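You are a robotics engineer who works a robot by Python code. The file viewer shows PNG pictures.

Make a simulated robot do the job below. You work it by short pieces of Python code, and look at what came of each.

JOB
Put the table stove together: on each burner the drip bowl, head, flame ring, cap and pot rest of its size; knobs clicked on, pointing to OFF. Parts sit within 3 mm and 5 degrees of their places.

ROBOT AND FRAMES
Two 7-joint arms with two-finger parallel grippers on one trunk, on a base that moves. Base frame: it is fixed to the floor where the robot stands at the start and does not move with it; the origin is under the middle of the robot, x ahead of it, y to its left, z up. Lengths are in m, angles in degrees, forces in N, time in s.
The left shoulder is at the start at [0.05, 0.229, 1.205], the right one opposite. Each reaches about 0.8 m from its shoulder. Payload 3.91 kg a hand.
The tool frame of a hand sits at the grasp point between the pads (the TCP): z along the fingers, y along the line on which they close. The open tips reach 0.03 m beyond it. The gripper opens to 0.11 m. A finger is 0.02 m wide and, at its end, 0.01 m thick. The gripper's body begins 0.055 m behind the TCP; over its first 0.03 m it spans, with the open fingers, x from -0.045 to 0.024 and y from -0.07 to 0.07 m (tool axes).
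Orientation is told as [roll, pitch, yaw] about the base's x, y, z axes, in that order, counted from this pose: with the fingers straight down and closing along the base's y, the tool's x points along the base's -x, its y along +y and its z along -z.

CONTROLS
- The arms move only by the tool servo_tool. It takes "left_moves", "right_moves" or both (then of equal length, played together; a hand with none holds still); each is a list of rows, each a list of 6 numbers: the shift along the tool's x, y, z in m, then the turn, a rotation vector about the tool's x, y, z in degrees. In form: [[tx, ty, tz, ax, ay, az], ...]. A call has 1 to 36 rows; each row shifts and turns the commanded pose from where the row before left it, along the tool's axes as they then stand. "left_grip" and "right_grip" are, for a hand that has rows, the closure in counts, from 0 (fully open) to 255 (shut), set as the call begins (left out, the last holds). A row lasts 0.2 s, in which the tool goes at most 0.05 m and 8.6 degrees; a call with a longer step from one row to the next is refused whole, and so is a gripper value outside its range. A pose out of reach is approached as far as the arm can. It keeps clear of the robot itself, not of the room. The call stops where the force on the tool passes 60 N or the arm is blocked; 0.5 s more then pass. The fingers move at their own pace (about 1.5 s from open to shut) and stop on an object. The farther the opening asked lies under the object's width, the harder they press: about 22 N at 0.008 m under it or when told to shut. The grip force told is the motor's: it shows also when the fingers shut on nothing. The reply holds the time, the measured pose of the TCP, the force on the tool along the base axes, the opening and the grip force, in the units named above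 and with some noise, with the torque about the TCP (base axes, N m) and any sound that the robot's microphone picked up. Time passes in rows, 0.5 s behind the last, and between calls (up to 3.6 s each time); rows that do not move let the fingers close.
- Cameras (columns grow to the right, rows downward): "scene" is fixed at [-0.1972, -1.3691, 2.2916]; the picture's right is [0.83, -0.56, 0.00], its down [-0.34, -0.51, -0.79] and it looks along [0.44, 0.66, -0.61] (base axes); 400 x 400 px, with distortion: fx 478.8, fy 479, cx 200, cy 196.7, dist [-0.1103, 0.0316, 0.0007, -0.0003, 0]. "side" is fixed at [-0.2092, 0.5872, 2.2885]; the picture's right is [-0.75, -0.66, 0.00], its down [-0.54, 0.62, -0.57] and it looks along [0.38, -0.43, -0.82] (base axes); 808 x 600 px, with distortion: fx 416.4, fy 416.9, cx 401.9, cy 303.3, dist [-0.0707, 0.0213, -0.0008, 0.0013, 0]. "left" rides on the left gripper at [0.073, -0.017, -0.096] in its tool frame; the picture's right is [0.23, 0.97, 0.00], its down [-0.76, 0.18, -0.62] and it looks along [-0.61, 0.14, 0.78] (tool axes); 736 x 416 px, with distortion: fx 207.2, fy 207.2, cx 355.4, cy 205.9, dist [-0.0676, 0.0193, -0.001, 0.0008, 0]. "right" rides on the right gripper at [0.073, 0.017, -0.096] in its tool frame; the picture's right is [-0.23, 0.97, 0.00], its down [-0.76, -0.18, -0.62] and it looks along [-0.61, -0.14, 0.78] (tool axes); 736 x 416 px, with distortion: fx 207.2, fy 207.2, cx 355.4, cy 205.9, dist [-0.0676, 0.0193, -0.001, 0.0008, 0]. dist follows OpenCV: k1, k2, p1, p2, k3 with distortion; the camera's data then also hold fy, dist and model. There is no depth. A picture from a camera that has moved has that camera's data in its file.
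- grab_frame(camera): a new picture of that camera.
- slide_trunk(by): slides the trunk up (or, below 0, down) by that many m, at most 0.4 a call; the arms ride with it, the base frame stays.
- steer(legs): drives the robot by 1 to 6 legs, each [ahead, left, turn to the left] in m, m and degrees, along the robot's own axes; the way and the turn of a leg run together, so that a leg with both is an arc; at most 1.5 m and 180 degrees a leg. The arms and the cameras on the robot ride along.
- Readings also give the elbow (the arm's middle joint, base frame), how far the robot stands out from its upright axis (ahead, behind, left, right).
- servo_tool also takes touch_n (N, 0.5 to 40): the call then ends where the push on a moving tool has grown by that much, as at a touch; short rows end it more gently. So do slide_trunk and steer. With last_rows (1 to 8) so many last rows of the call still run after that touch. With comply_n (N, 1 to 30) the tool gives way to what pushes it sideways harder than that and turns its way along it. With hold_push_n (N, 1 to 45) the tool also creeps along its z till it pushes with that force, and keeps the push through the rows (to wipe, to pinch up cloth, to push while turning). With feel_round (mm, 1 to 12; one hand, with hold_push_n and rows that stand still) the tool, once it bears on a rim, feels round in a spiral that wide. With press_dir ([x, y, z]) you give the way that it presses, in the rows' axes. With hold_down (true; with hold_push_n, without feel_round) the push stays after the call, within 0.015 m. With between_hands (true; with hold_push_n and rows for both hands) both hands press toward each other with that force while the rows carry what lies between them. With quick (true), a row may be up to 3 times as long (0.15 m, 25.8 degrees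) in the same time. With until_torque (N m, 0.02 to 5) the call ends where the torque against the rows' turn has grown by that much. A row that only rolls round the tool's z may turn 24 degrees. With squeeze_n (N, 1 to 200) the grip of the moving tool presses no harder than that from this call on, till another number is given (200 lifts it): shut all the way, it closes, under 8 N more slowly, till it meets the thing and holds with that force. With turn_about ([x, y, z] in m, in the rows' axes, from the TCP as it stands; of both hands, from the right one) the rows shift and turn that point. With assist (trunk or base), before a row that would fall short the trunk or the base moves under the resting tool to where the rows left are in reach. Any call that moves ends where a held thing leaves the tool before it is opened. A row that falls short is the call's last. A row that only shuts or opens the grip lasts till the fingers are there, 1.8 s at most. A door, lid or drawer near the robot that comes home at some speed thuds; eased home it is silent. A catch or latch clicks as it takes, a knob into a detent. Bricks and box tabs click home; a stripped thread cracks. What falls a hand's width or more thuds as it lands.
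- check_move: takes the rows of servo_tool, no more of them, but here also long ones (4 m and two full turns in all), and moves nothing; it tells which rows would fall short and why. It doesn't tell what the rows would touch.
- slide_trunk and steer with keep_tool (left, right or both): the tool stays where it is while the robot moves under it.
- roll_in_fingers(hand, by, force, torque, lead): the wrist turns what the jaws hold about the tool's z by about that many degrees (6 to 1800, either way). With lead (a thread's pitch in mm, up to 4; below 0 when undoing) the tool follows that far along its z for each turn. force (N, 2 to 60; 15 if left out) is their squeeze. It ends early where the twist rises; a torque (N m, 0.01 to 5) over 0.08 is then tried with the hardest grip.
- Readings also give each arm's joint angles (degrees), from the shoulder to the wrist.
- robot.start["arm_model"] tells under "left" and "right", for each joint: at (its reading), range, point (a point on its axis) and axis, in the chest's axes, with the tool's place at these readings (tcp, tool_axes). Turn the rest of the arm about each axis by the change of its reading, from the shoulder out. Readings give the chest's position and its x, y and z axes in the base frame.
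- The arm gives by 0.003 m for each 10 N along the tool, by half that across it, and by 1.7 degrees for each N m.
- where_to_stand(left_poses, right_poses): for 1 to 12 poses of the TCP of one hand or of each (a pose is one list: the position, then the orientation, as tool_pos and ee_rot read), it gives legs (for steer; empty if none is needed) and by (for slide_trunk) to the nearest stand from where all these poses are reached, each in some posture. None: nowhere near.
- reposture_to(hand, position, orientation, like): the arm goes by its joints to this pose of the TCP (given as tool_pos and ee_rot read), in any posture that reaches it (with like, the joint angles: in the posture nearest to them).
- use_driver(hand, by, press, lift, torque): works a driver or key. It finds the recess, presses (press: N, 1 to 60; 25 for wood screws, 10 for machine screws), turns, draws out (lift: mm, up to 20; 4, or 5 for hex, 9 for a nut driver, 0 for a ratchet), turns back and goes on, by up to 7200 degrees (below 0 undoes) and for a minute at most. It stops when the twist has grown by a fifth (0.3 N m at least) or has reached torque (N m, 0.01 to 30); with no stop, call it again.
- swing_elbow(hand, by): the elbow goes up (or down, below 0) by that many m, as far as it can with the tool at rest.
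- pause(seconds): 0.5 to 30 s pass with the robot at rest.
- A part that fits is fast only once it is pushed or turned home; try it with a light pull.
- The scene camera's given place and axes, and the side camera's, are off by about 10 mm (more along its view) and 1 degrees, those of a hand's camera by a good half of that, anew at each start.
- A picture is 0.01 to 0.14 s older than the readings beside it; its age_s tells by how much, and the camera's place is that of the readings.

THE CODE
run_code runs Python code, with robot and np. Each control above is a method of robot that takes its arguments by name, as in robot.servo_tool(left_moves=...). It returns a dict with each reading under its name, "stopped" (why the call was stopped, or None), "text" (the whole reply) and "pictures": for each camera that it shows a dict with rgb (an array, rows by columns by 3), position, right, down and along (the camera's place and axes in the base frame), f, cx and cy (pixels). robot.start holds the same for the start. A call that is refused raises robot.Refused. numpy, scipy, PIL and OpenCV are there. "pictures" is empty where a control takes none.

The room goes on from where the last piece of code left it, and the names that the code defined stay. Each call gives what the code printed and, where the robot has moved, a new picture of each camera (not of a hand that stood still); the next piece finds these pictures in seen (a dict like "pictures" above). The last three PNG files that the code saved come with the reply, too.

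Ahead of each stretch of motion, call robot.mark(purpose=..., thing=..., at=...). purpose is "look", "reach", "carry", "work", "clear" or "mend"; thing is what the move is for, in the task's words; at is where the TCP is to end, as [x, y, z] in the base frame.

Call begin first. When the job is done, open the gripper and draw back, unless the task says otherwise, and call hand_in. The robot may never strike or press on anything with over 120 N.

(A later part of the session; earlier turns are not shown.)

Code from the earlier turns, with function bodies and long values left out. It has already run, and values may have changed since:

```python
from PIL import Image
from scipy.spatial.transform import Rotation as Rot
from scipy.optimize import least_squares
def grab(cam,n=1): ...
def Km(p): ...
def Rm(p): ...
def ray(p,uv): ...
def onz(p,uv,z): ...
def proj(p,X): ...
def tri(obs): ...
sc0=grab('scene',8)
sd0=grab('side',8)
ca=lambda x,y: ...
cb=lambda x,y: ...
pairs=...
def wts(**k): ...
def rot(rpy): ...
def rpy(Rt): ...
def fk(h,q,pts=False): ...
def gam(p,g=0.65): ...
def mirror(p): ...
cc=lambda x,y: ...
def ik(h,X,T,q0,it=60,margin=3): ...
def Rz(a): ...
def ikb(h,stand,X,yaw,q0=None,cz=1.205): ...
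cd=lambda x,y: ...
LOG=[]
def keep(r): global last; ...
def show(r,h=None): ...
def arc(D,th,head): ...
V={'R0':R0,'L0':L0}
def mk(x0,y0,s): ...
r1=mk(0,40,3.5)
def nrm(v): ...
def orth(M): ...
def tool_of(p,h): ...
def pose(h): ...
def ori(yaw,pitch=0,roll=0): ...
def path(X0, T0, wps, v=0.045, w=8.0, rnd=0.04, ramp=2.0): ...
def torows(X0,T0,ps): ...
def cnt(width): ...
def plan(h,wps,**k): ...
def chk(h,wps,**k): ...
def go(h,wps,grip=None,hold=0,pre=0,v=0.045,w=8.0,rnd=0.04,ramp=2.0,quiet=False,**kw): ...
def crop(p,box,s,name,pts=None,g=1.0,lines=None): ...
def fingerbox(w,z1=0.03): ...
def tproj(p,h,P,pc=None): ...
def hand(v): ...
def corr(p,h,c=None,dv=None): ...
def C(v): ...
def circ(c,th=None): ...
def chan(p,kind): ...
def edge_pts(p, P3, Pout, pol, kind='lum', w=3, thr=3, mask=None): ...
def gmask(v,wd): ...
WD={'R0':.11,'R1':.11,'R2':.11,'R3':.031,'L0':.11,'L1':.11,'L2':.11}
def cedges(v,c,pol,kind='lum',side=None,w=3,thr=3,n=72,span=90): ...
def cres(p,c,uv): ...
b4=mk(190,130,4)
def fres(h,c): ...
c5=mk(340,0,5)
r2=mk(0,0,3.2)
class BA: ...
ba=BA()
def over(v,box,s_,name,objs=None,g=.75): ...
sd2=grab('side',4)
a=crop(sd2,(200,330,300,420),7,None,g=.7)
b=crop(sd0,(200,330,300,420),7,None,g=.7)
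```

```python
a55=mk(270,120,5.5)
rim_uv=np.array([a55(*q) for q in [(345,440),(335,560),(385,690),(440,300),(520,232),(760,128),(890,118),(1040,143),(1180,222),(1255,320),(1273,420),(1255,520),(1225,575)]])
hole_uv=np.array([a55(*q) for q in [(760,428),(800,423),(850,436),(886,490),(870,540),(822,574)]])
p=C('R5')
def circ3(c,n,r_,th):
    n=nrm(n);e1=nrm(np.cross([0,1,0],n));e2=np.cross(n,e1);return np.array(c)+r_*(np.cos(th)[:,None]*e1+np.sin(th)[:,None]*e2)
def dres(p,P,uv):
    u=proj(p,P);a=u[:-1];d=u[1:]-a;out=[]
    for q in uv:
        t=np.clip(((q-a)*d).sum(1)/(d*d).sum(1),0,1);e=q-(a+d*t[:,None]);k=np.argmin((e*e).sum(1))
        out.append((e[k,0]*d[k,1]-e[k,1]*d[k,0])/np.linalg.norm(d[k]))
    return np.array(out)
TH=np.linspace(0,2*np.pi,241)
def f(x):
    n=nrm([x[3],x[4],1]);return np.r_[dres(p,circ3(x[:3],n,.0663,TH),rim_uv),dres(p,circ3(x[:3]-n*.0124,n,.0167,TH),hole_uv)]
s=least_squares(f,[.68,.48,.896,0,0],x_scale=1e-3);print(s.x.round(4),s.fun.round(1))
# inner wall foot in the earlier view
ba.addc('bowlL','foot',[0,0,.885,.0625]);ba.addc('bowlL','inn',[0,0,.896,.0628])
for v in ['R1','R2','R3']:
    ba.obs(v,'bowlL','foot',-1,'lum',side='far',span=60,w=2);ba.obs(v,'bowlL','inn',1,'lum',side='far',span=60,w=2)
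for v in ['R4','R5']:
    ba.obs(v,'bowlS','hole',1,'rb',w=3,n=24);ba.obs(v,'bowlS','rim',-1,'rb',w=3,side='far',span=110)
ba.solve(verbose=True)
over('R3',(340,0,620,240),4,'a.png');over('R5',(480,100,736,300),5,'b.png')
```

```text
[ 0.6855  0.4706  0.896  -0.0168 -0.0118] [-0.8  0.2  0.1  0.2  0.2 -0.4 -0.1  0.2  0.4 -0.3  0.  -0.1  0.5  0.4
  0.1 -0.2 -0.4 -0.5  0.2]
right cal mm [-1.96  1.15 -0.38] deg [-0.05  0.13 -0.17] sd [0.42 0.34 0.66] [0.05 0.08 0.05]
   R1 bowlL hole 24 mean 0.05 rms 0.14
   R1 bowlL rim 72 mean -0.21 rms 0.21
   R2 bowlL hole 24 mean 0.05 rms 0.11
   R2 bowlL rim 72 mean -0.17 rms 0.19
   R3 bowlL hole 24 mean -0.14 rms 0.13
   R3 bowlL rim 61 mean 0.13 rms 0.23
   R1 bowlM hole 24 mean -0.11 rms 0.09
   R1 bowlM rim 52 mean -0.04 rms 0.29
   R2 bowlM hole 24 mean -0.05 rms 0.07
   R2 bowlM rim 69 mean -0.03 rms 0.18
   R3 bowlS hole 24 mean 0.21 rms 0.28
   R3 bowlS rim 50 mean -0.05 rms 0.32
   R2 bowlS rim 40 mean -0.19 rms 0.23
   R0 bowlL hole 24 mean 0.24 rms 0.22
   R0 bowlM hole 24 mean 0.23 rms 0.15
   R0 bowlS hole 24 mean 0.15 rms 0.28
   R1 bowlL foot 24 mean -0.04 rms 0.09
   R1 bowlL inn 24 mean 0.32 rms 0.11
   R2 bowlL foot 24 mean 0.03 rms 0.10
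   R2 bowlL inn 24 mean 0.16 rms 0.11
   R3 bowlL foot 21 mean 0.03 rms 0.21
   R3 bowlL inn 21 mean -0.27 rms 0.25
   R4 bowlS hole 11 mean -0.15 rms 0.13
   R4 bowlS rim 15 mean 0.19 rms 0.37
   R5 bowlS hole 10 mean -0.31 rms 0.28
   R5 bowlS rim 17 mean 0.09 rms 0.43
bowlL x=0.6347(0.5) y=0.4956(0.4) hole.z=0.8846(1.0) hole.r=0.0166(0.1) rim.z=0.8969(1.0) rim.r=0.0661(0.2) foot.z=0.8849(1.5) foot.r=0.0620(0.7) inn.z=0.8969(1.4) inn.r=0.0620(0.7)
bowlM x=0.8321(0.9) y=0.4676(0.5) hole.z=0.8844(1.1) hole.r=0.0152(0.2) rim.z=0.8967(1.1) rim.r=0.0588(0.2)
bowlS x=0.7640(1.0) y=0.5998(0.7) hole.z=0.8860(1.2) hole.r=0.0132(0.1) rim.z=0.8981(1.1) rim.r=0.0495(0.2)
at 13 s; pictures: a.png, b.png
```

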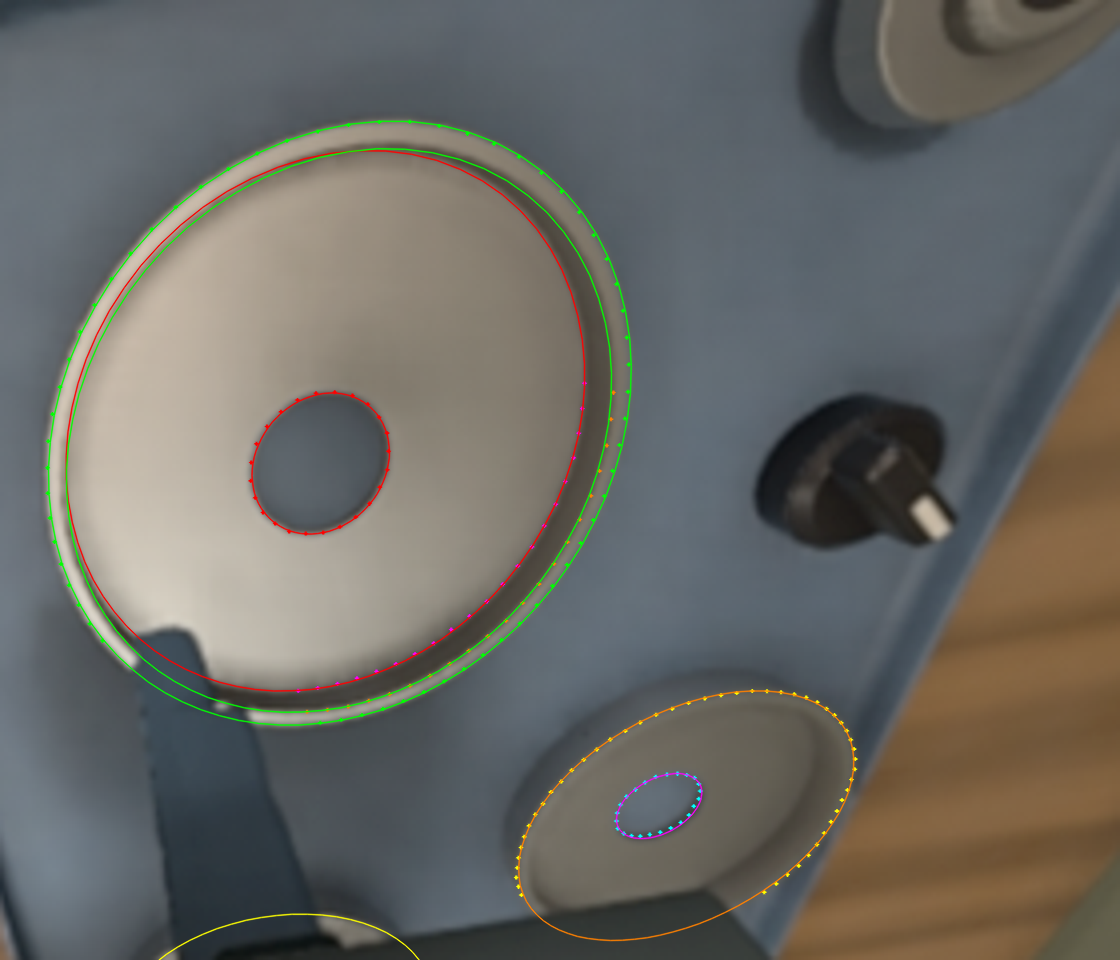

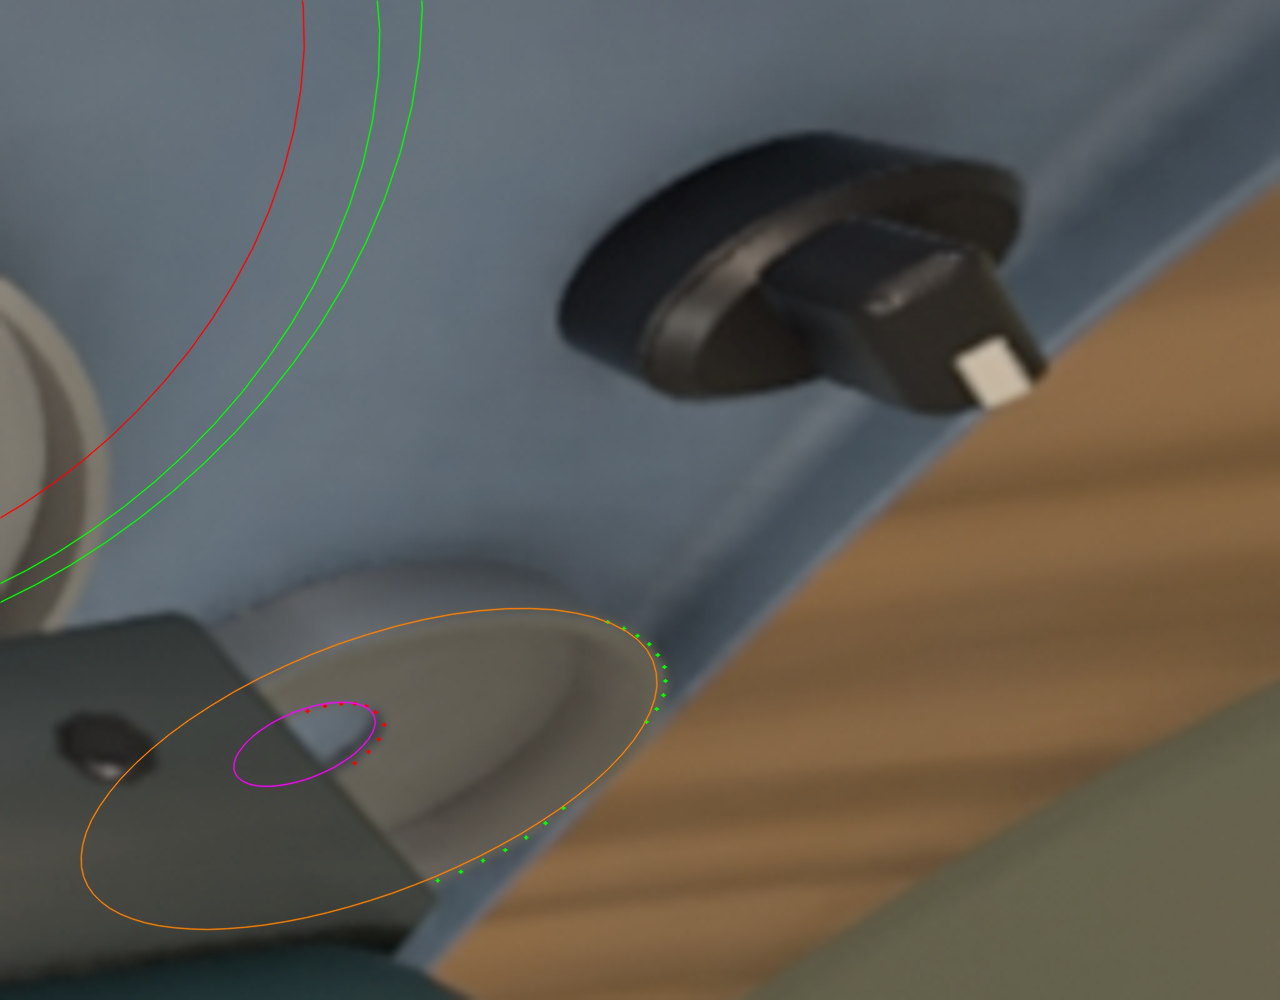

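```python
cL=np.array([0.6855,0.4706]);psi=-52.4
def ty(psi): return np.array([-np.sin(np.radians(psi)),np.cos(np.radians(psi))])
g=cL-0.0637*ty(psi)
robot.mark(purpose='mend',thing='large drip bowl',at=[*g,0.916])
go('right',[([*g,0.922],ori(psi))])
V['R6']=grab('right',6);WD['R6']=.031
ba.addc('bowlL2','hole',[*cL,.8846,.0166]);ba.addc('bowlL2','rim',[*cL,.8969,.0661])
over('R6',(280,0,640,260),4,'a.png',objs=['bowlL2','bowlM','bowlS'])
```

```text
t 15.4 stopped=None base=[0.2318, 0.2155, 70.6] chest=[0.2368, 0.2156, 1.2054]
 right pos=[0.6349, 0.4293, 0.9228] rot=[-0.2, 0.2, -52.6] F=[-0.2, -0.5, 0.8] T=[-0.02, -0.01, 0.02] w=0.0306 gf=0.2 q=[80.2, 76.5, -99.4, 127.2, -103.4, 76.2, -4.3]
   ["right joints allow a turn about the tool's z of: [170.0, -160.0]", 'stops so far: 1']
   cam-pose [0.6352 0.4299 0.9217] [ -0.18   0.21 -52.64] 9 rows
at 15 s; pictures: scene, right, side, a.png
```

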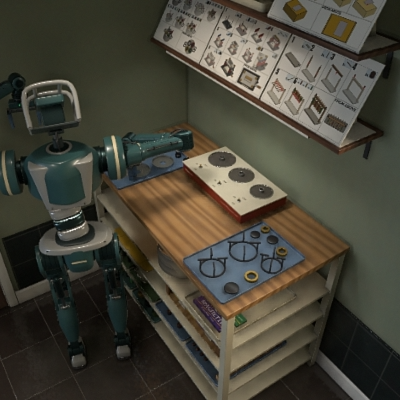

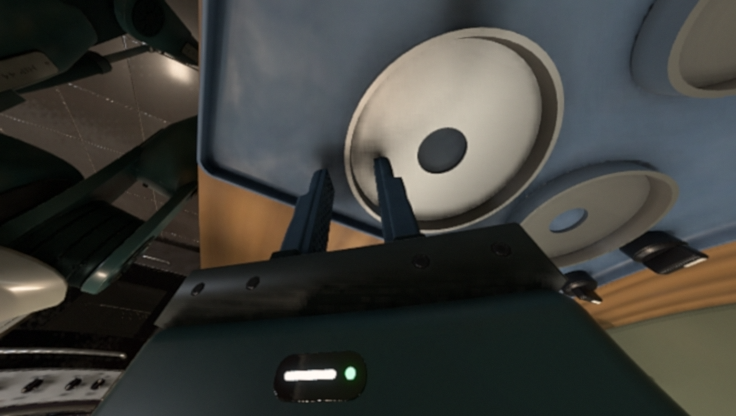

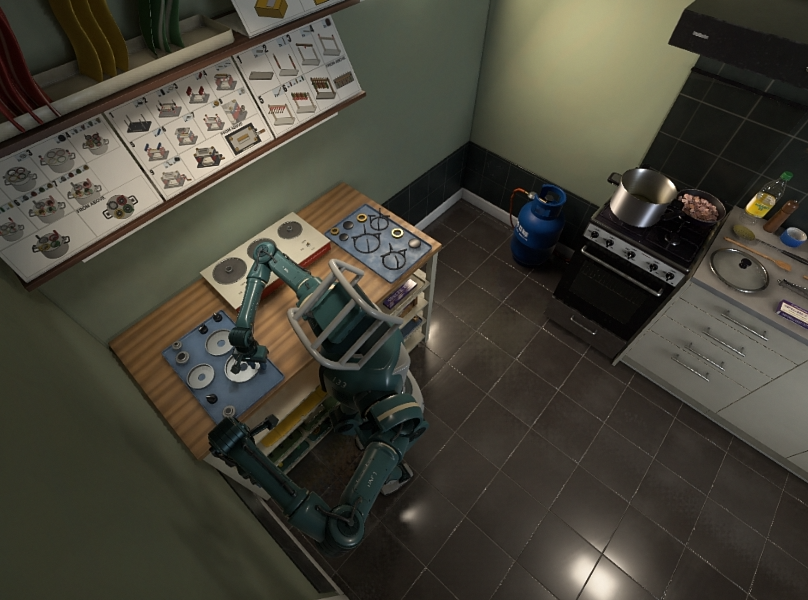

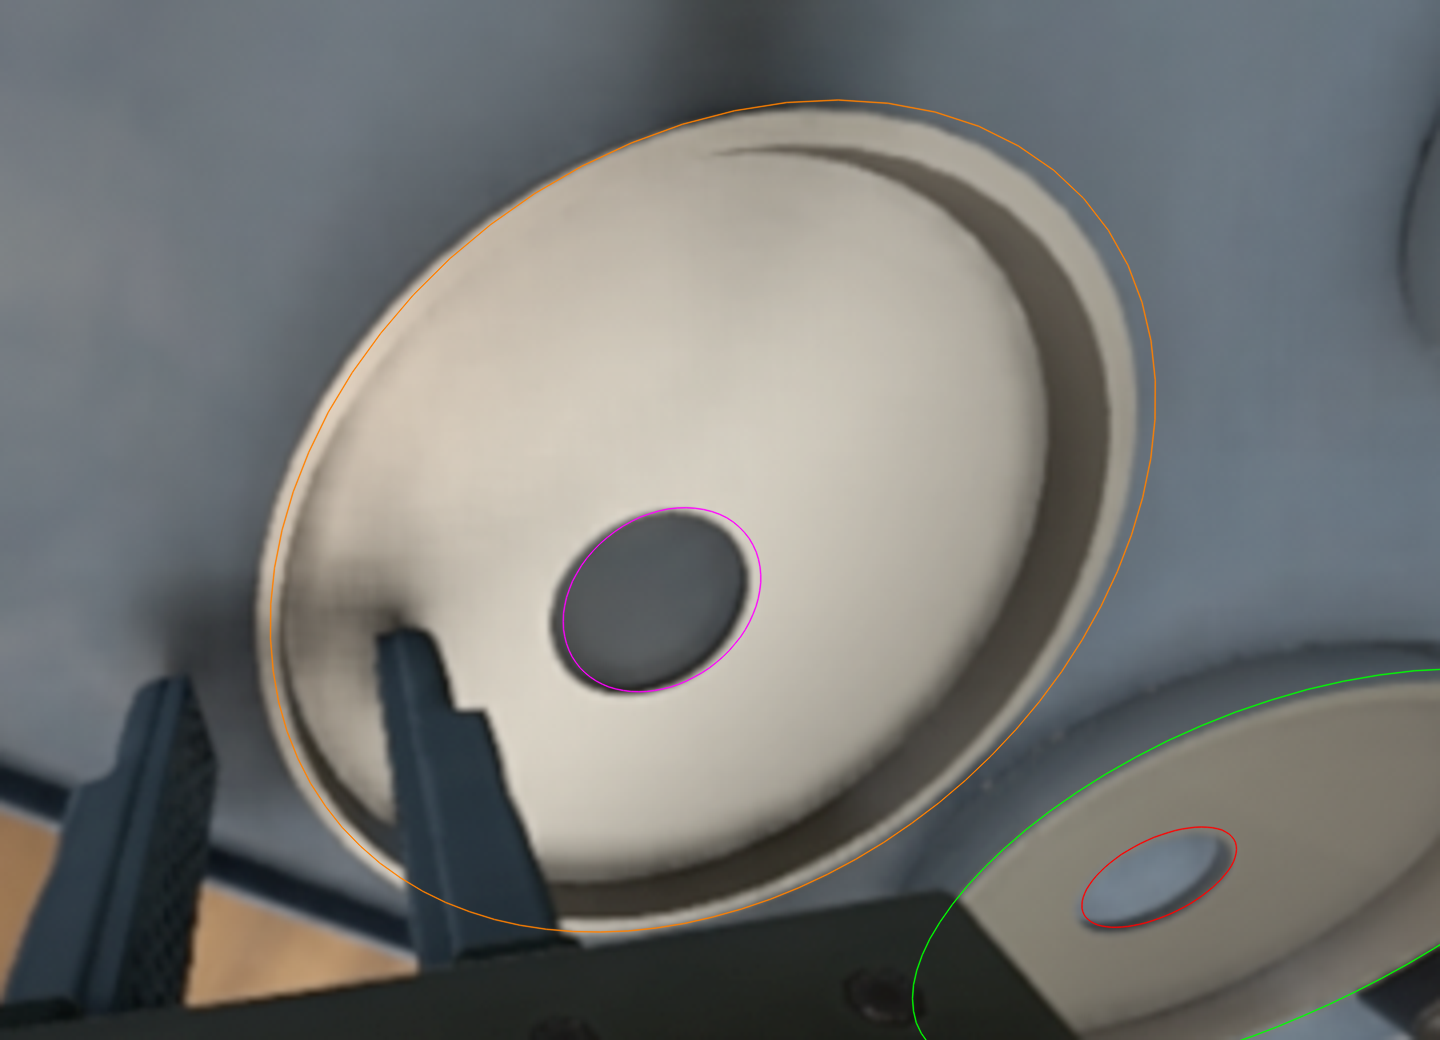

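```python
ba.co=[o for o in ba.co if not(o[1]=='bowlL' and o[2] in('foot','inn'))]
for k in list(ba.par):
    if k.startswith('bowlL.foot') or k.startswith('bowlL.inn'): del ba.par[k]
for w in (5,2):
    ba.obs('R6','bowlL2','hole',1,'r',w=w,n=36);ba.obs('R6','bowlL2','rim',-1,'r',w=w)
    ba.obs('R6','bowlM','hole',1,'rb',w=min(w,3),n=24)
    ba.prior.update({'bowlL2.rim.r':(.0662,.0002),'bowlL2.hole.r':(.0167,.0001)})
    ba.solve(verbose=False)
cL=ba.c('bowlL2','rim')[:2];X,T=pose('right')
print('in tool',T.T@(ba.c('bowlL2','rim')[:3]-X))
g=cL-0.0637*ty(psi);print(g,X)
robot.mark(purpose='reach',thing='large drip bowl',at=[*g,0.916])
go('right',[([*g,0.910],ori(psi))],v=0.002,ramp=0,touch_n=3)
```

```text
right cal mm [-1.73  0.95 -0.92] deg [-0.08  0.18 -0.14] sd [0.39 0.33 0.66] [0.05 0.07 0.05]
bowlL x=0.6344(0.5) y=0.4950(0.3) hole.z=0.8854(1.0) hole.r=0.0166(0.1) rim.z=0.8977(1.0) rim.r=0.0661(0.2)
bowlL2 x=0.6838(0.4) y=0.4695(0.4) hole.z=0.8845(0.8) hole.r=0.0168(0.1) rim.z=0.8969(0.8) rim.r=0.0661(0.2)
bowlM x=0.8310(0.8) y=0.4667(0.4) hole.z=0.8853(0.9) hole.r=0.0151(0.1) rim.z=0.8975(1.0) rim.r=0.0586(0.2)
bowlS x=0.7635(0.9) y=0.5992(0.6) hole.z=0.8869(1.1) hole.r=0.0132(0.1) rim.z=0.8989(1.1) rim.r=0.0495(0.2)
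right cal mm [-1.73  0.95 -0.92] deg [-0.08  0.18 -0.14] sd [0.38 0.33 0.66] [0.05 0.07 0.05]
bowlL x=0.6344(0.5) y=0.4950(0.3) hole.z=0.8854(1.0) hole.r=0.0166(0.1) rim.z=0.8977(1.0) rim.r=0.0661(0.2)
bowlL2 x=0.6838(0.4) y=0.4695(0.4) hole.z=0.8845(0.8) hole.r=0.0168(0.1) rim.z=0.8969(0.8) rim.r=0.0661(0.2)
bowlM x=0.8310(0.8) y=0.4667(0.4) hole.z=0.8853(0.9) hole.r=0.0151(0.1) rim.z=0.8975(1.0) rim.r=0.0586(0.2)
bowlS x=0.7635(0.9) y=0.5992(0.6) hole.z=0.8869(1.1) hole.r=0.0132(0.1) rim.z=0.8989(1.1) rim.r=0.0495(0.2)
in tool [0.00195191 0.06266847 0.02463133]
[0.63328488 0.43059037] [0.63523866 0.42985522 0.92168857]
t 16.7 stopped=stopped in row 4 (right hand): the force on the tool changed by as much as was asked; the commanded pose now lies on the row's line, as far along as the tool got base=[0.2318, 0.2155, 70.6] chest=[0.2367, 0.2155, 1.2053]
 right pos=[0.6338, 0.4321, 0.9177] rot=[-0.1, 0.2, -52.6] F=[0.2, 0.4, 0.0] T=[0.06, 0.0, -0.02] w=0.0306 gf=0.1 q=[79.6, 76.1, -99.5, 126.9, -104.0, 75.7, -4.0]
   ["right joints allow a turn about the tool's z of: [170.0, -170.0]", 'stops so far: 1', "stopped in row 4 (right hand): the force on the tool changed by as much as was asked; the commanded pose now lies on the row's line, as far along as the tool got"]
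   cam-pose [0.6355 0.4303 0.9184] [ -0.12   0.12 -52.51] 6 rows
at 17 s; pictures: scene, right, side
```

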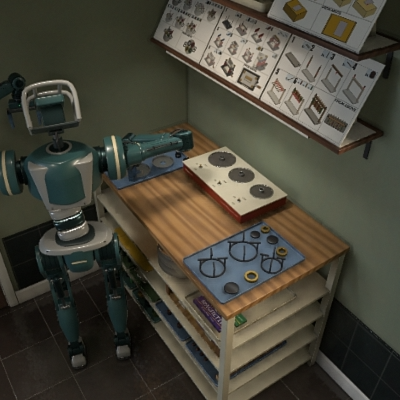

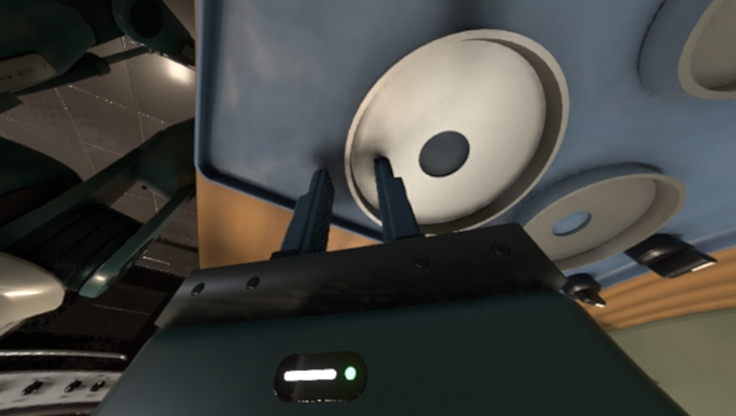

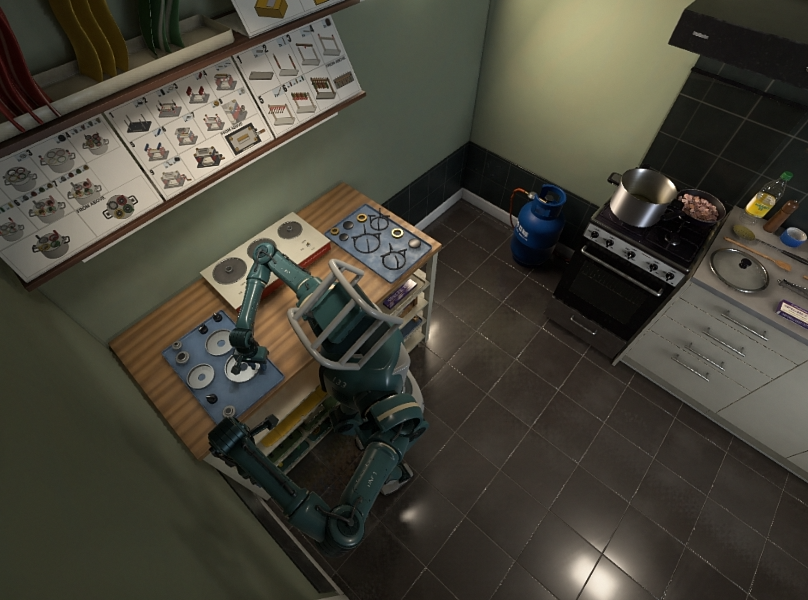

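```python
robot.mark(purpose='carry',thing='large drip bowl',at=[0.965,0.235,0.995])
go('right',[],grip=255,hold=1)
X,T=pose('right')
go('right',[(X+[0,0,0.07],T),([0.77,0.33,1.07],ori(-75))],v=0.04)
V['R7']=grab('right',8);WD['R7']=.004
crop(V['R7'],(280,0,736,280),3.2,'a.png',g=.8)
```

```text
t 17.5 stopped=None base=[0.2318, 0.2155, 70.6] chest=[0.2368, 0.2156, 1.2054]
 right pos=[0.6338, 0.4321, 0.9178] rot=[-0.1, 0.2, -52.6] F=[-0.4, 0.2, 1.0] T=[0.04, 0.03, 0.07] w=0.0028 gf=22.4 q=[79.6, 76.1, -99.5, 126.9, -104.0, 75.8, -4.0]
   ["right joints allow a turn about the tool's z of: [170.0, -170.0]", 'stops so far: 1']
   cam-pose [0.6354 0.4303 0.9185] [ -0.1    0.12 -52.47] 1 rows
t 19.7 stopped=None base=[0.2318, 0.2155, 70.6] chest=[0.2366, 0.2173, 1.203]
 right pos=[0.7674, 0.3312, 1.0692] rot=[-0.1, -0.1, -74.8] F=[-0.7, -0.4, -0.7] T=[-0.02, 0.06, 0.02] w=0.0026 gf=21.7 q=[93.4, 103.8, -81.3, 120.7, -84.4, 100.8, -17.0]
   ["right joints allow a turn about the tool's z of: [190.0, -150.0]", 'stops so far: 1']
   cam-pose [0.769  0.332  1.0702] [ -0.12  -0.09 -74.87] 9 rows
at 20 s; pictures: scene, right, side, a.png
```

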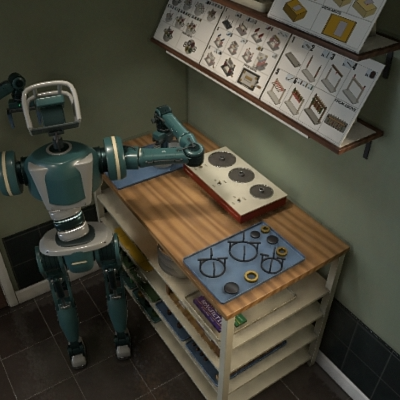

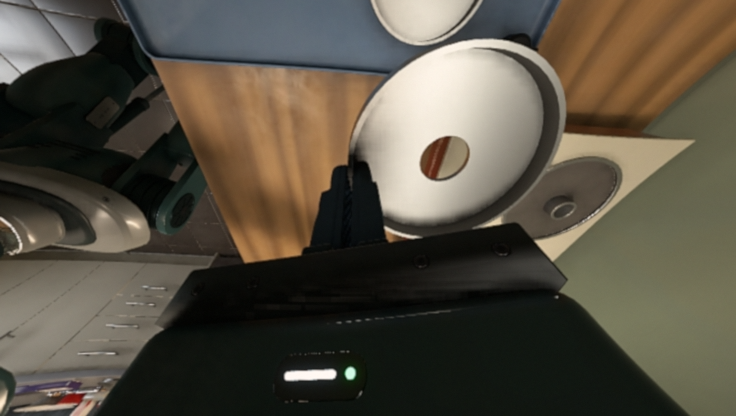

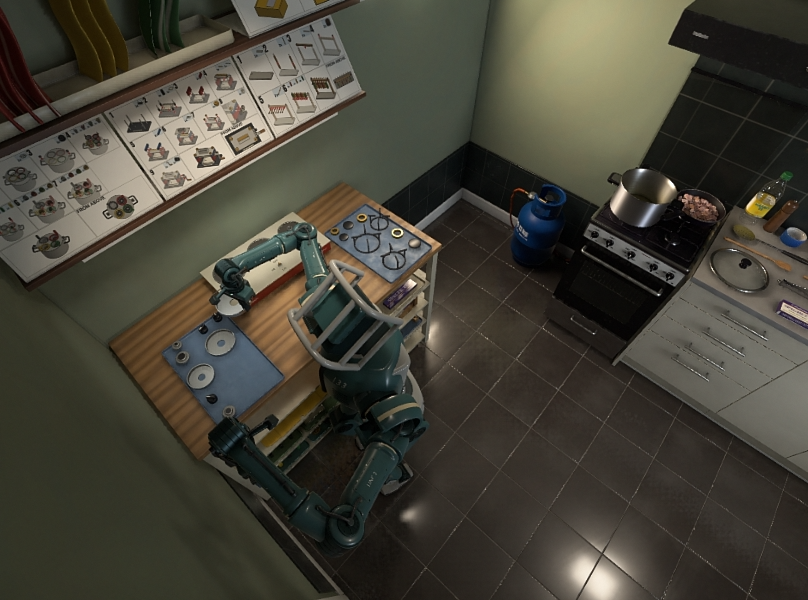

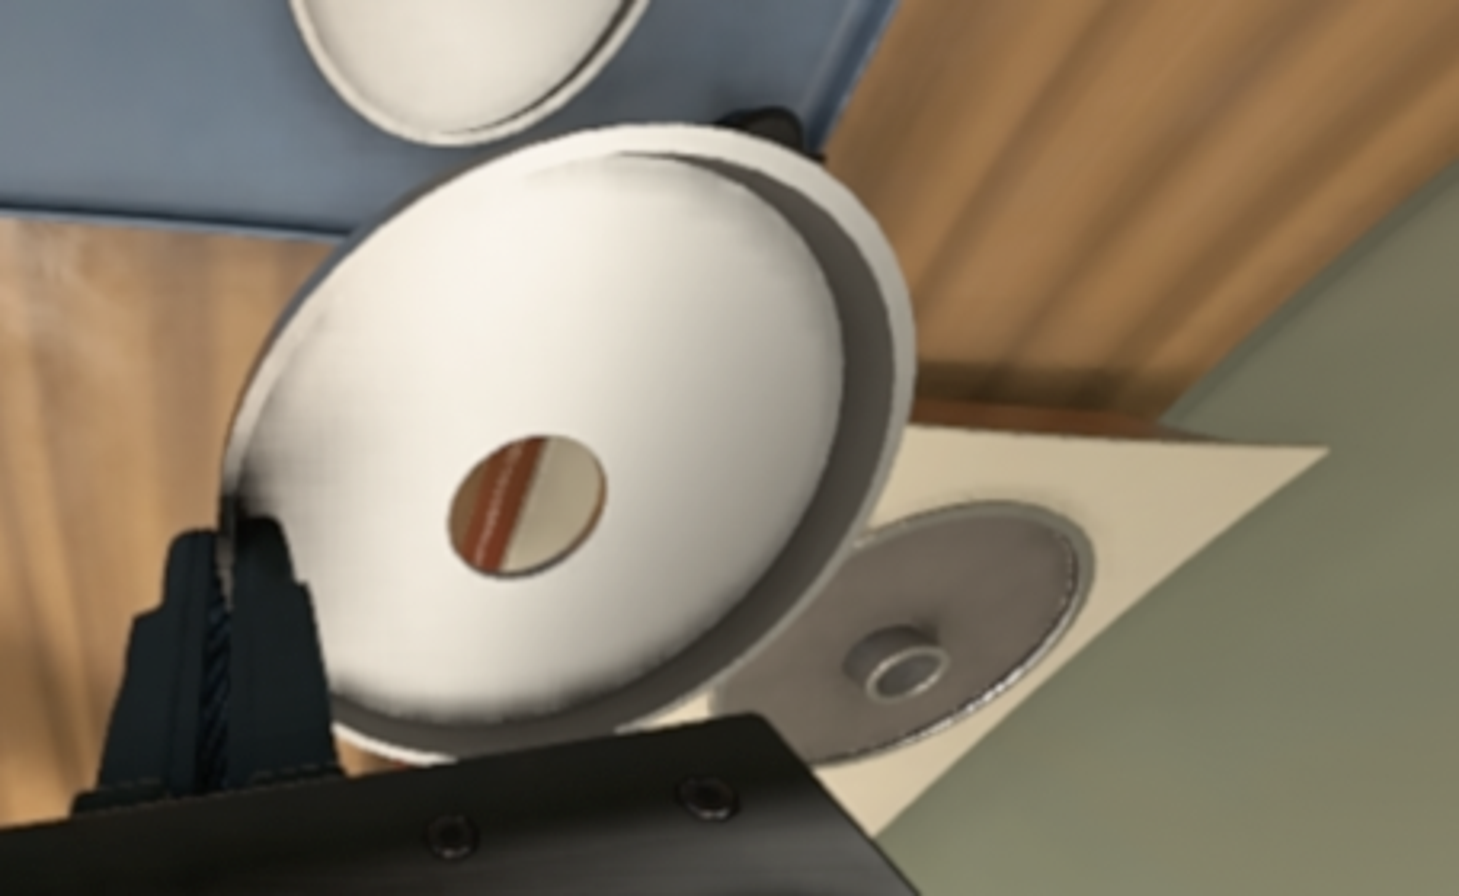

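```python
r7=mk(280,0,3.2)
ba.pt('stBL',{'R7':r7(1331,449),'R1':r1(193,604),'R2':r2(174,622)})
ba.pt('stFL',{'R1':r1(388,409),'R2':r2(367,411)})
print(ba.p('stBL'),ba.p('stFL'))
zs=ba.p('stBL')[2]
print(onz(C('R7'),r7(906,673),zs+.018),onz(C('R7'),[r7(1097,560),r7(1000,499),r7(990,703),r7(830,765),r7(712,700)],zs))
def fitcirc(P):
    P=np.array(P)[:,:2];A=np.c_[2*P,np.ones(len(P))];s=np.linalg.lstsq(A,(P*P).sum(1),rcond=None)[0];return s[0],s[1],np.sqrt(s[2]+s[0]**2+s[1]**2)
cx,cy,rr=fitcirc(onz(C('R7'),[r7(1097,560),r7(1000,499),r7(990,703),r7(830,765),r7(712,700)],zs));print(cx,cy,rr)
ba.addc('bL','disk',[cx,cy,zs,rr]);ba.addc('bL','top',[cx,cy,zs+.018,.0145])
over('R7',(490,140,640,260),9,'a.png',objs=['bL']);over('R2',(0,60,100,200),8,'b.png',objs=['bL'])
```

```text
[1.17996644 0.33162187 0.92622324] [0.87350199 0.34424991 0.94010057]
[1.07704255 0.23340083 0.94422324] [[1.14296909 0.28442108 0.92622324]
 [1.07864141 0.31015548 0.92622324]
 [1.16151709 0.20134749 0.92622324]
 [1.10350905 0.15318556 0.92622324]
 [1.01035724 0.19874412 0.92622324]]
1.0849453161194358 0.23002254538466238 0.08032774814435428
at 20 s; pictures: a.png, b.png
```

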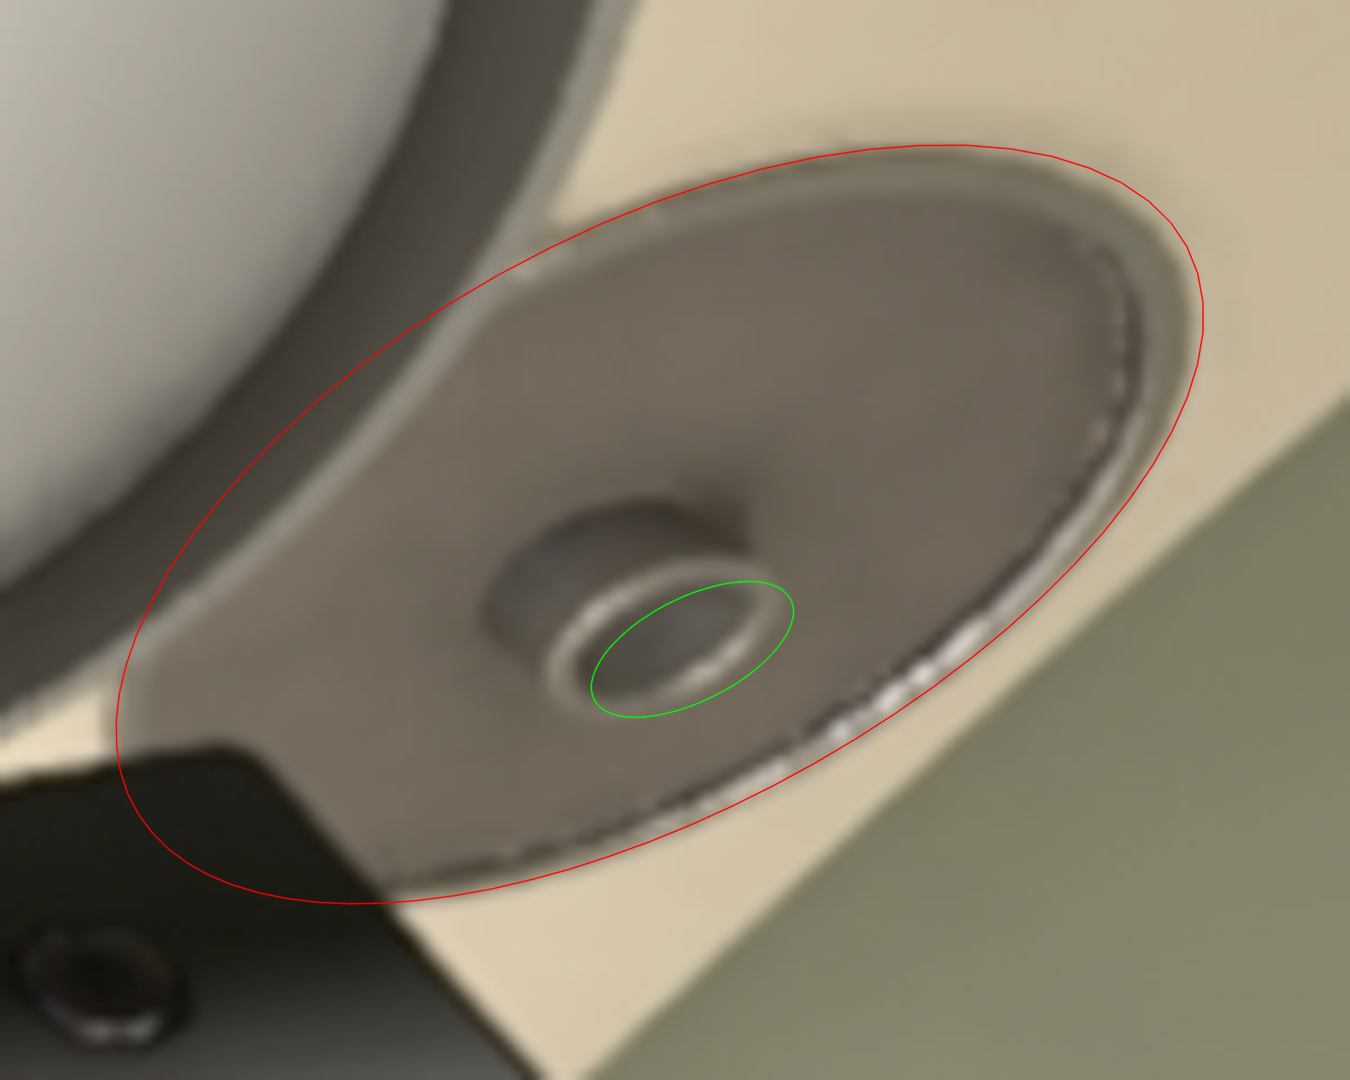

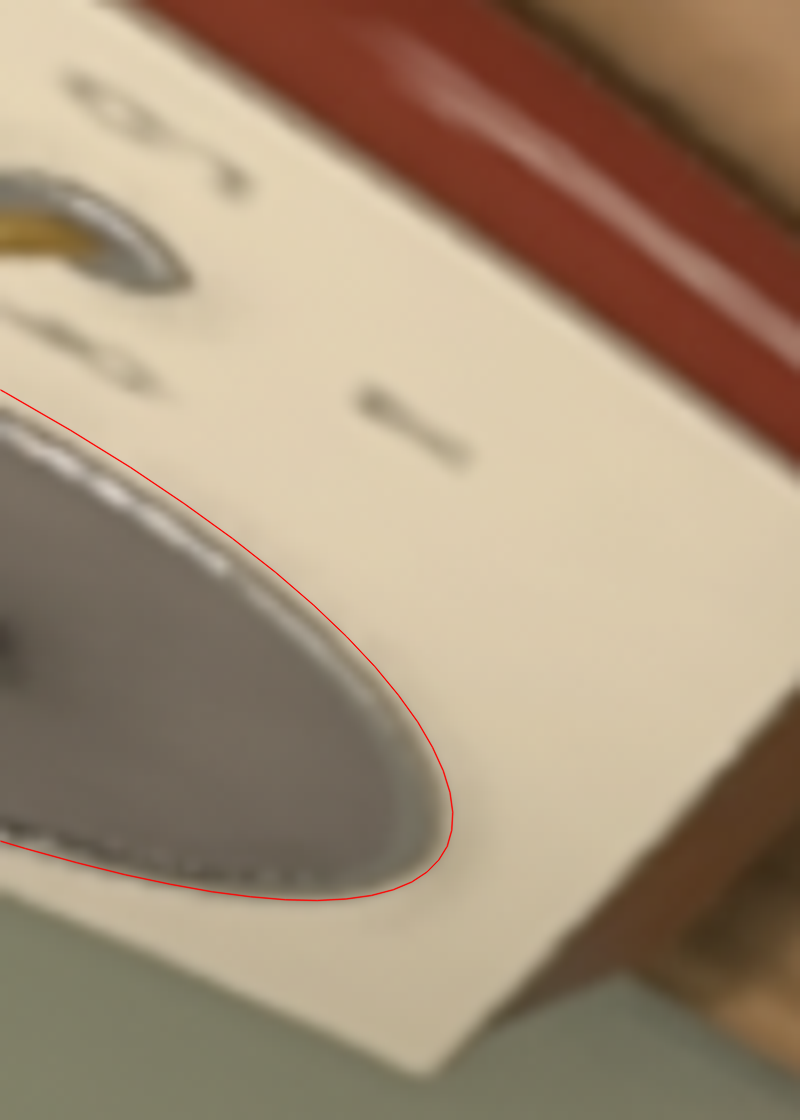

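```python
s8=mk(150,300,8);t8=mk(190,195,8);u9=mk(175,210,9)
PTS={k:{'sc':ca(*a),'sd':cb(*b)} for k,(a,b) in pairs.items()}
PTS['stoveFL'].update(sd=t8(364,917),R1=r1(388,409),R2=r2(367,411))
PTS['stoveBL'].update(sd=t8(79,621),R1=r1(193,604),R2=r2(174,622),R7=r7(1331,449))
PTS['stoveBR'].update(sd=t8(822,132))
PTS['b1'].update(sd=t8(309,590),R7=r7(906,673));PTS['b2'].update(sd=t8(567,416));PTS['b3'].update(sd=t8(796,262))
PTS['bowlM'].update(sd=s8(569,346),R1=r1(692,484),R2=r2(663,503),R0=cc(1005,468),R6=mk(280,0,4)(1155,881))
PTS['holeL']={'sd':s8(766,636),'R3':c5(400,578),'R2':r2(900,373),'R1':r1(921,362)}
PTS['holeS']={'sd':s8(413,617),'R3':c5(825,1007),'R0':cc(1213,397)}
PTS['tabFR'].update(R0=cc(50,398));PTS['matR_FL'].update(R0=cc(372,350))
PTS['ringL']={'sc':u9(687,592),'R0':b4(376,437)}
def fixc(p,c):
    q=dict(p);q['position']=p['position']+c[:3];q['right'],q['down'],q['along']=(Rot.from_rotvec(c[3:]).as_matrix()@Rm(p)).T;return q
def fixba():
    global FX,PX
    ks=list(PTS);cams0={v:C(v) for o in PTS.values() for v in o if v not in('sc','sd')}
    X0=np.array([tri([(cams0.get(v,V[v]),uv) for v,uv in PTS[k].items()])[0] for k in ks])
    def f(x):
        cams=dict(cams0,sc=fixc(sc0,x[:6]),sd=fixc(sd0,x[6:12]));X=x[12:].reshape(-1,3)
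        R=[(proj(cams[v],X[i])-uv)/0.5 for i,k in enumerate(ks) for v,uv in PTS[k].items()]
        z=[X[ks.index(k),2] for k in('stoveFL','stoveBL','stoveBR','stoveFR')]
        return np.concatenate(R+[x[0:3]/.012,x[3:6]/.015,x[6:9]/.012,x[9:12]/.015,(z-np.mean(z))/.001])
    s=least_squares(f,np.r_[np.zeros(12),X0.ravel()],x_scale=1e-3,loss='soft_l1')
    FX={'sc':s.x[:6],'sd':s.x[6:12]};PX=dict(zip(ks,s.x[12:].reshape(-1,3)))
    cams=dict(cams0,sc=fixc(sc0,FX['sc']),sd=fixc(sd0,FX['sd']))
    print(s.x[:12].round(4))
    for k in ks:print(k,PX[k].round(4),{v:(proj(cams[v],PX[k])-uv).round(1).tolist() for v,uv in PTS[k].items()})
fixba()
```

```text
[-0.0044  0.0019  0.0012 -0.0054 -0.0057 -0.0093 -0.0091 -0.0062 -0.008
  0.0043 -0.0021  0.0076]
stoveFL [0.8717 0.345  0.9425] {'sc': [-0.9, 0.2], 'sd': [0.4, 0.1], 'R1': [0.3, 0.5], 'R2': [-1.1, 0.0]}
stoveBL [1.1495 0.338  0.9434] {'sc': [1.1, -0.2], 'sd': [-0.8, -0.3], 'R1': [0.2, 1.1], 'R2': [-2.1, 0.7], 'R7': [-0.5, -0.8]}
stoveBR [ 1.1288 -0.1596  0.9432] {'sc': [0.2, -0.0], 'sd': [0.0, 0.4]}
stoveFR [ 0.8574 -0.1524  0.9429] {'sc': [-0.4, 0.3], 'sd': [-0.3, -0.7]}
tabBR [ 1.1789 -0.514   0.8717] {'sc': [0.2, -0.2], 'sd': [0.2, 0.3]}
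tabFR [ 0.5172 -0.5143  0.8728] {'sc': [0.4, -0.4], 'sd': [0.3, 0.2], 'R0': [0.0, -0.1]}
matR_BL [ 0.9568 -0.1927  0.8882] {'sc': [0.0, -0.0], 'sd': [0.0, 0.0]}
matR_BR [ 0.9575 -0.4661  0.8828] {'sc': [0.1, -0.1], 'sd': [0.1, 0.1]}
matR_FL [ 0.5347 -0.1877  0.884 ] {'sc': [-0.4, -0.0], 'sd': [-1.0, 0.3], 'R0': [-0.4, 0.1]}
matL_BL [0.967  0.6518 0.8867] {'sc': [-0.1, 0.1], 'sd': [-0.1, -0.1]}
matL_FL [0.5449 0.6649 0.8889] {'sc': [0.3, -0.3], 'sd': [0.2, 0.2]}
b1 [1.0532 0.2466 0.9611] {'sc': [0.1, -0.7], 'sd': [-0.2, -0.2], 'R7': [-0.1, -0.1]}
b2 [1.0463 0.0823 0.9621] {'sc': [-0.1, 0.1], 'sd': [-0.0, -0.1]}
b3 [ 1.041  -0.0732  0.9639] {'sc': [-0.1, 0.2], 'sd': [-0.1, -0.2]}
k1 [0.9204 0.2499 0.953 ] {'sc': [-0.0, 0.0], 'sd': [-0.0, -0.0]}
k2 [0.9154 0.0851 0.9526] {'sc': [0.0, -0.0], 'sd': [0.0, 0.0]}
k3 [ 0.9121 -0.0682  0.9513] {'sc': [-0.1, 0.1], 'sd': [-0.1, -0.1]}
bowlM [0.8313 0.4672 0.8853] {'sc': [0.1, 0.2], 'sd': [0.2, 0.0], 'R1': [0.4, 0.3], 'R2': [-0.2, 0.0], 'R0': [-0.0, -0.0], 'R6': [-0.0, 0.1]}
ringS [ 0.9347 -0.2358  0.8892] {'sc': [0.0, -0.0], 'sd': [0.0, 0.0]}
ringM [ 0.9003 -0.3827  0.8887] {'sc': [0.0, -0.0], 'sd': [0.0, 0.0]}
capS [ 0.8754 -0.2378  0.8876] {'sc': [-0.1, 0.1], 'sd': [-0.1, -0.1]}
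capM [ 0.9165 -0.3047  0.8878] {'sc': [-0.1, 0.1], 'sd': [-0.1, -0.1]}
holeL [0.6325 0.4949 0.8878] {'sd': [0.1, 0.0], 'R3': [0.0, 0.0], 'R2': [-0.5, -0.4], 'R1': [0.8, 0.3]}
holeS [0.7638 0.6003 0.8867] {'sd': [0.4, 0.0], 'R3': [0.2, 0.3], 'R0': [-0.1, -0.7]}
ringL [ 0.7035 -0.4207  0.8917] {'sc': [-0.2, 0.2], 'R0': [0.1, 0.2]}
at 20 s; pictures: none, as the robot has not moved
```

```python
def held(v,circs,c0,w=(5,2),tilt=True,n0=None,name=None,box=(280,0,640,260),sc_=4):
    # circs: list of (dz along normal, r, pol, kind, side or None); c0 in tool frame. returns centre and normal in tool frame
    h=hand(v);p=C(v);X,T=tool_of(V[v],h);m=gmask(v,WD[v])
    x=np.r_[X+T@np.array(c0),0,0]
    for ww in w:
        n=nrm([x[3],x[4],1]);E=[]
        for dz,r_,pol,kind,side in circs:
            th=np.linspace(0,2*np.pi,72,endpoint=False)
            if side is not None:
                d=np.arctan2(x[1]-p['position'][1],x[0]-p['position'][0])+(np.pi if side[0]=='near' else 0);th=d+np.radians(np.linspace(-side[1],side[1],40))
            E.append(edge_pts(p,circ3(x[:3]+n*dz,n,r_,th),circ3(x[:3]+n*dz,n,r_+.001,th),pol,kind,ww,3,m))
        def f(x):
            n=nrm([x[3],x[4],1]);return np.concatenate([dres(p,circ3(x[:3]+n*c[0],n,c[1],TH),e) for c,e in zip(circs,E) if len(e)]+[x[3:]/(0.1 if tilt else 1e-4)])
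        s=least_squares(f,x,x_scale=1e-3,loss='cauchy',f_scale=0.4);x=s.x
    n=nrm([x[3],x[4],1]);ct=T.T@(x[:3]-X);nt=T.T@n
    print('held centre(tool)',ct.round(4),'tilt deg(tool x,y)',np.degrees(nt[:2]).round(2),'med res',np.median(np.abs(s.fun)).round(2),'world',x[:3].round(4))
    if name:crop(V[v],box,sc_,name,g=.75,pts=E,lines=[proj(p,circ3(x[:3]+n*c[0],n,c[1],TH)) for c in circs])
    return ct,nt
BC={'L':[(0,.0661,0,'lum',None),(-.0124,.0168,1,'lum',None)]}
hb,nb=held('R7',BC['L'],[0,0.064,0.022],name='a.png')
for psi in(-75,):
    Tt=ori(psi);tgt=np.array([1.053,0.2466,0.962+0.016+0.02])-Tt@hb;print(tgt)
    print(chk('right',[(tgt+[0,0,.03],Tt),(tgt,Tt),(tgt-[0,0,.04],Tt)]))
for P in ([1.053,0.2466,1.02],[1.046,0.082,1.02],[1.041,-0.073,1.02],[0.98,0.6,0.93],[0.91,0.61,0.93]):
    print(P,chk('right',[(P,ori(-50))]))
```

```text
held centre(tool) [-0.0027  0.0635  0.0213] tilt deg(tool x,y) [0.32 0.58] med res 0.11 world [0.831  0.3459 1.0487]
[0.99091619 0.2328     1.01931608]
every row is in reach
[1.053, 0.2466, 1.02] every row is in reach
[1.046, 0.082, 1.02] every row is in reach
[1.041, -0.073, 1.02] right hand would fall short: row 12, 13 (row 12: the arm is stretched; short by 0.011 m and 0.0 degrees; no clear posture reaches the last pose from here; it does with the base -0.071 m ahead and -0.071 to the left; it does with the tool turned by [-3.0, -30.0, 0.0] degrees about the base axes; with assist the robot looks for a place from which the rows are in reach)
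[0.98, 0.6, 0.93] right hand would fall short: row 9, 10, 11 (row 9: the arm is stretched; short by 0.01 m and 1.0 degrees; no clear posture reaches the last pose from here; it does with the base 0.071 m ahead and -0.071 to the left; with assist the robot looks for a place from which the rows are in reach)
[0.91, 0.61, 0.93] right hand would fall short: row 10 (row 10: the arm is stretched; short by 0.004 m and 0.0 degrees; the last pose is in reach with the trunk moved by -0.05 m; with assist the robot looks for a place from which the rows are in reach)
at 20 s; pictures: scene, side, a.png
```

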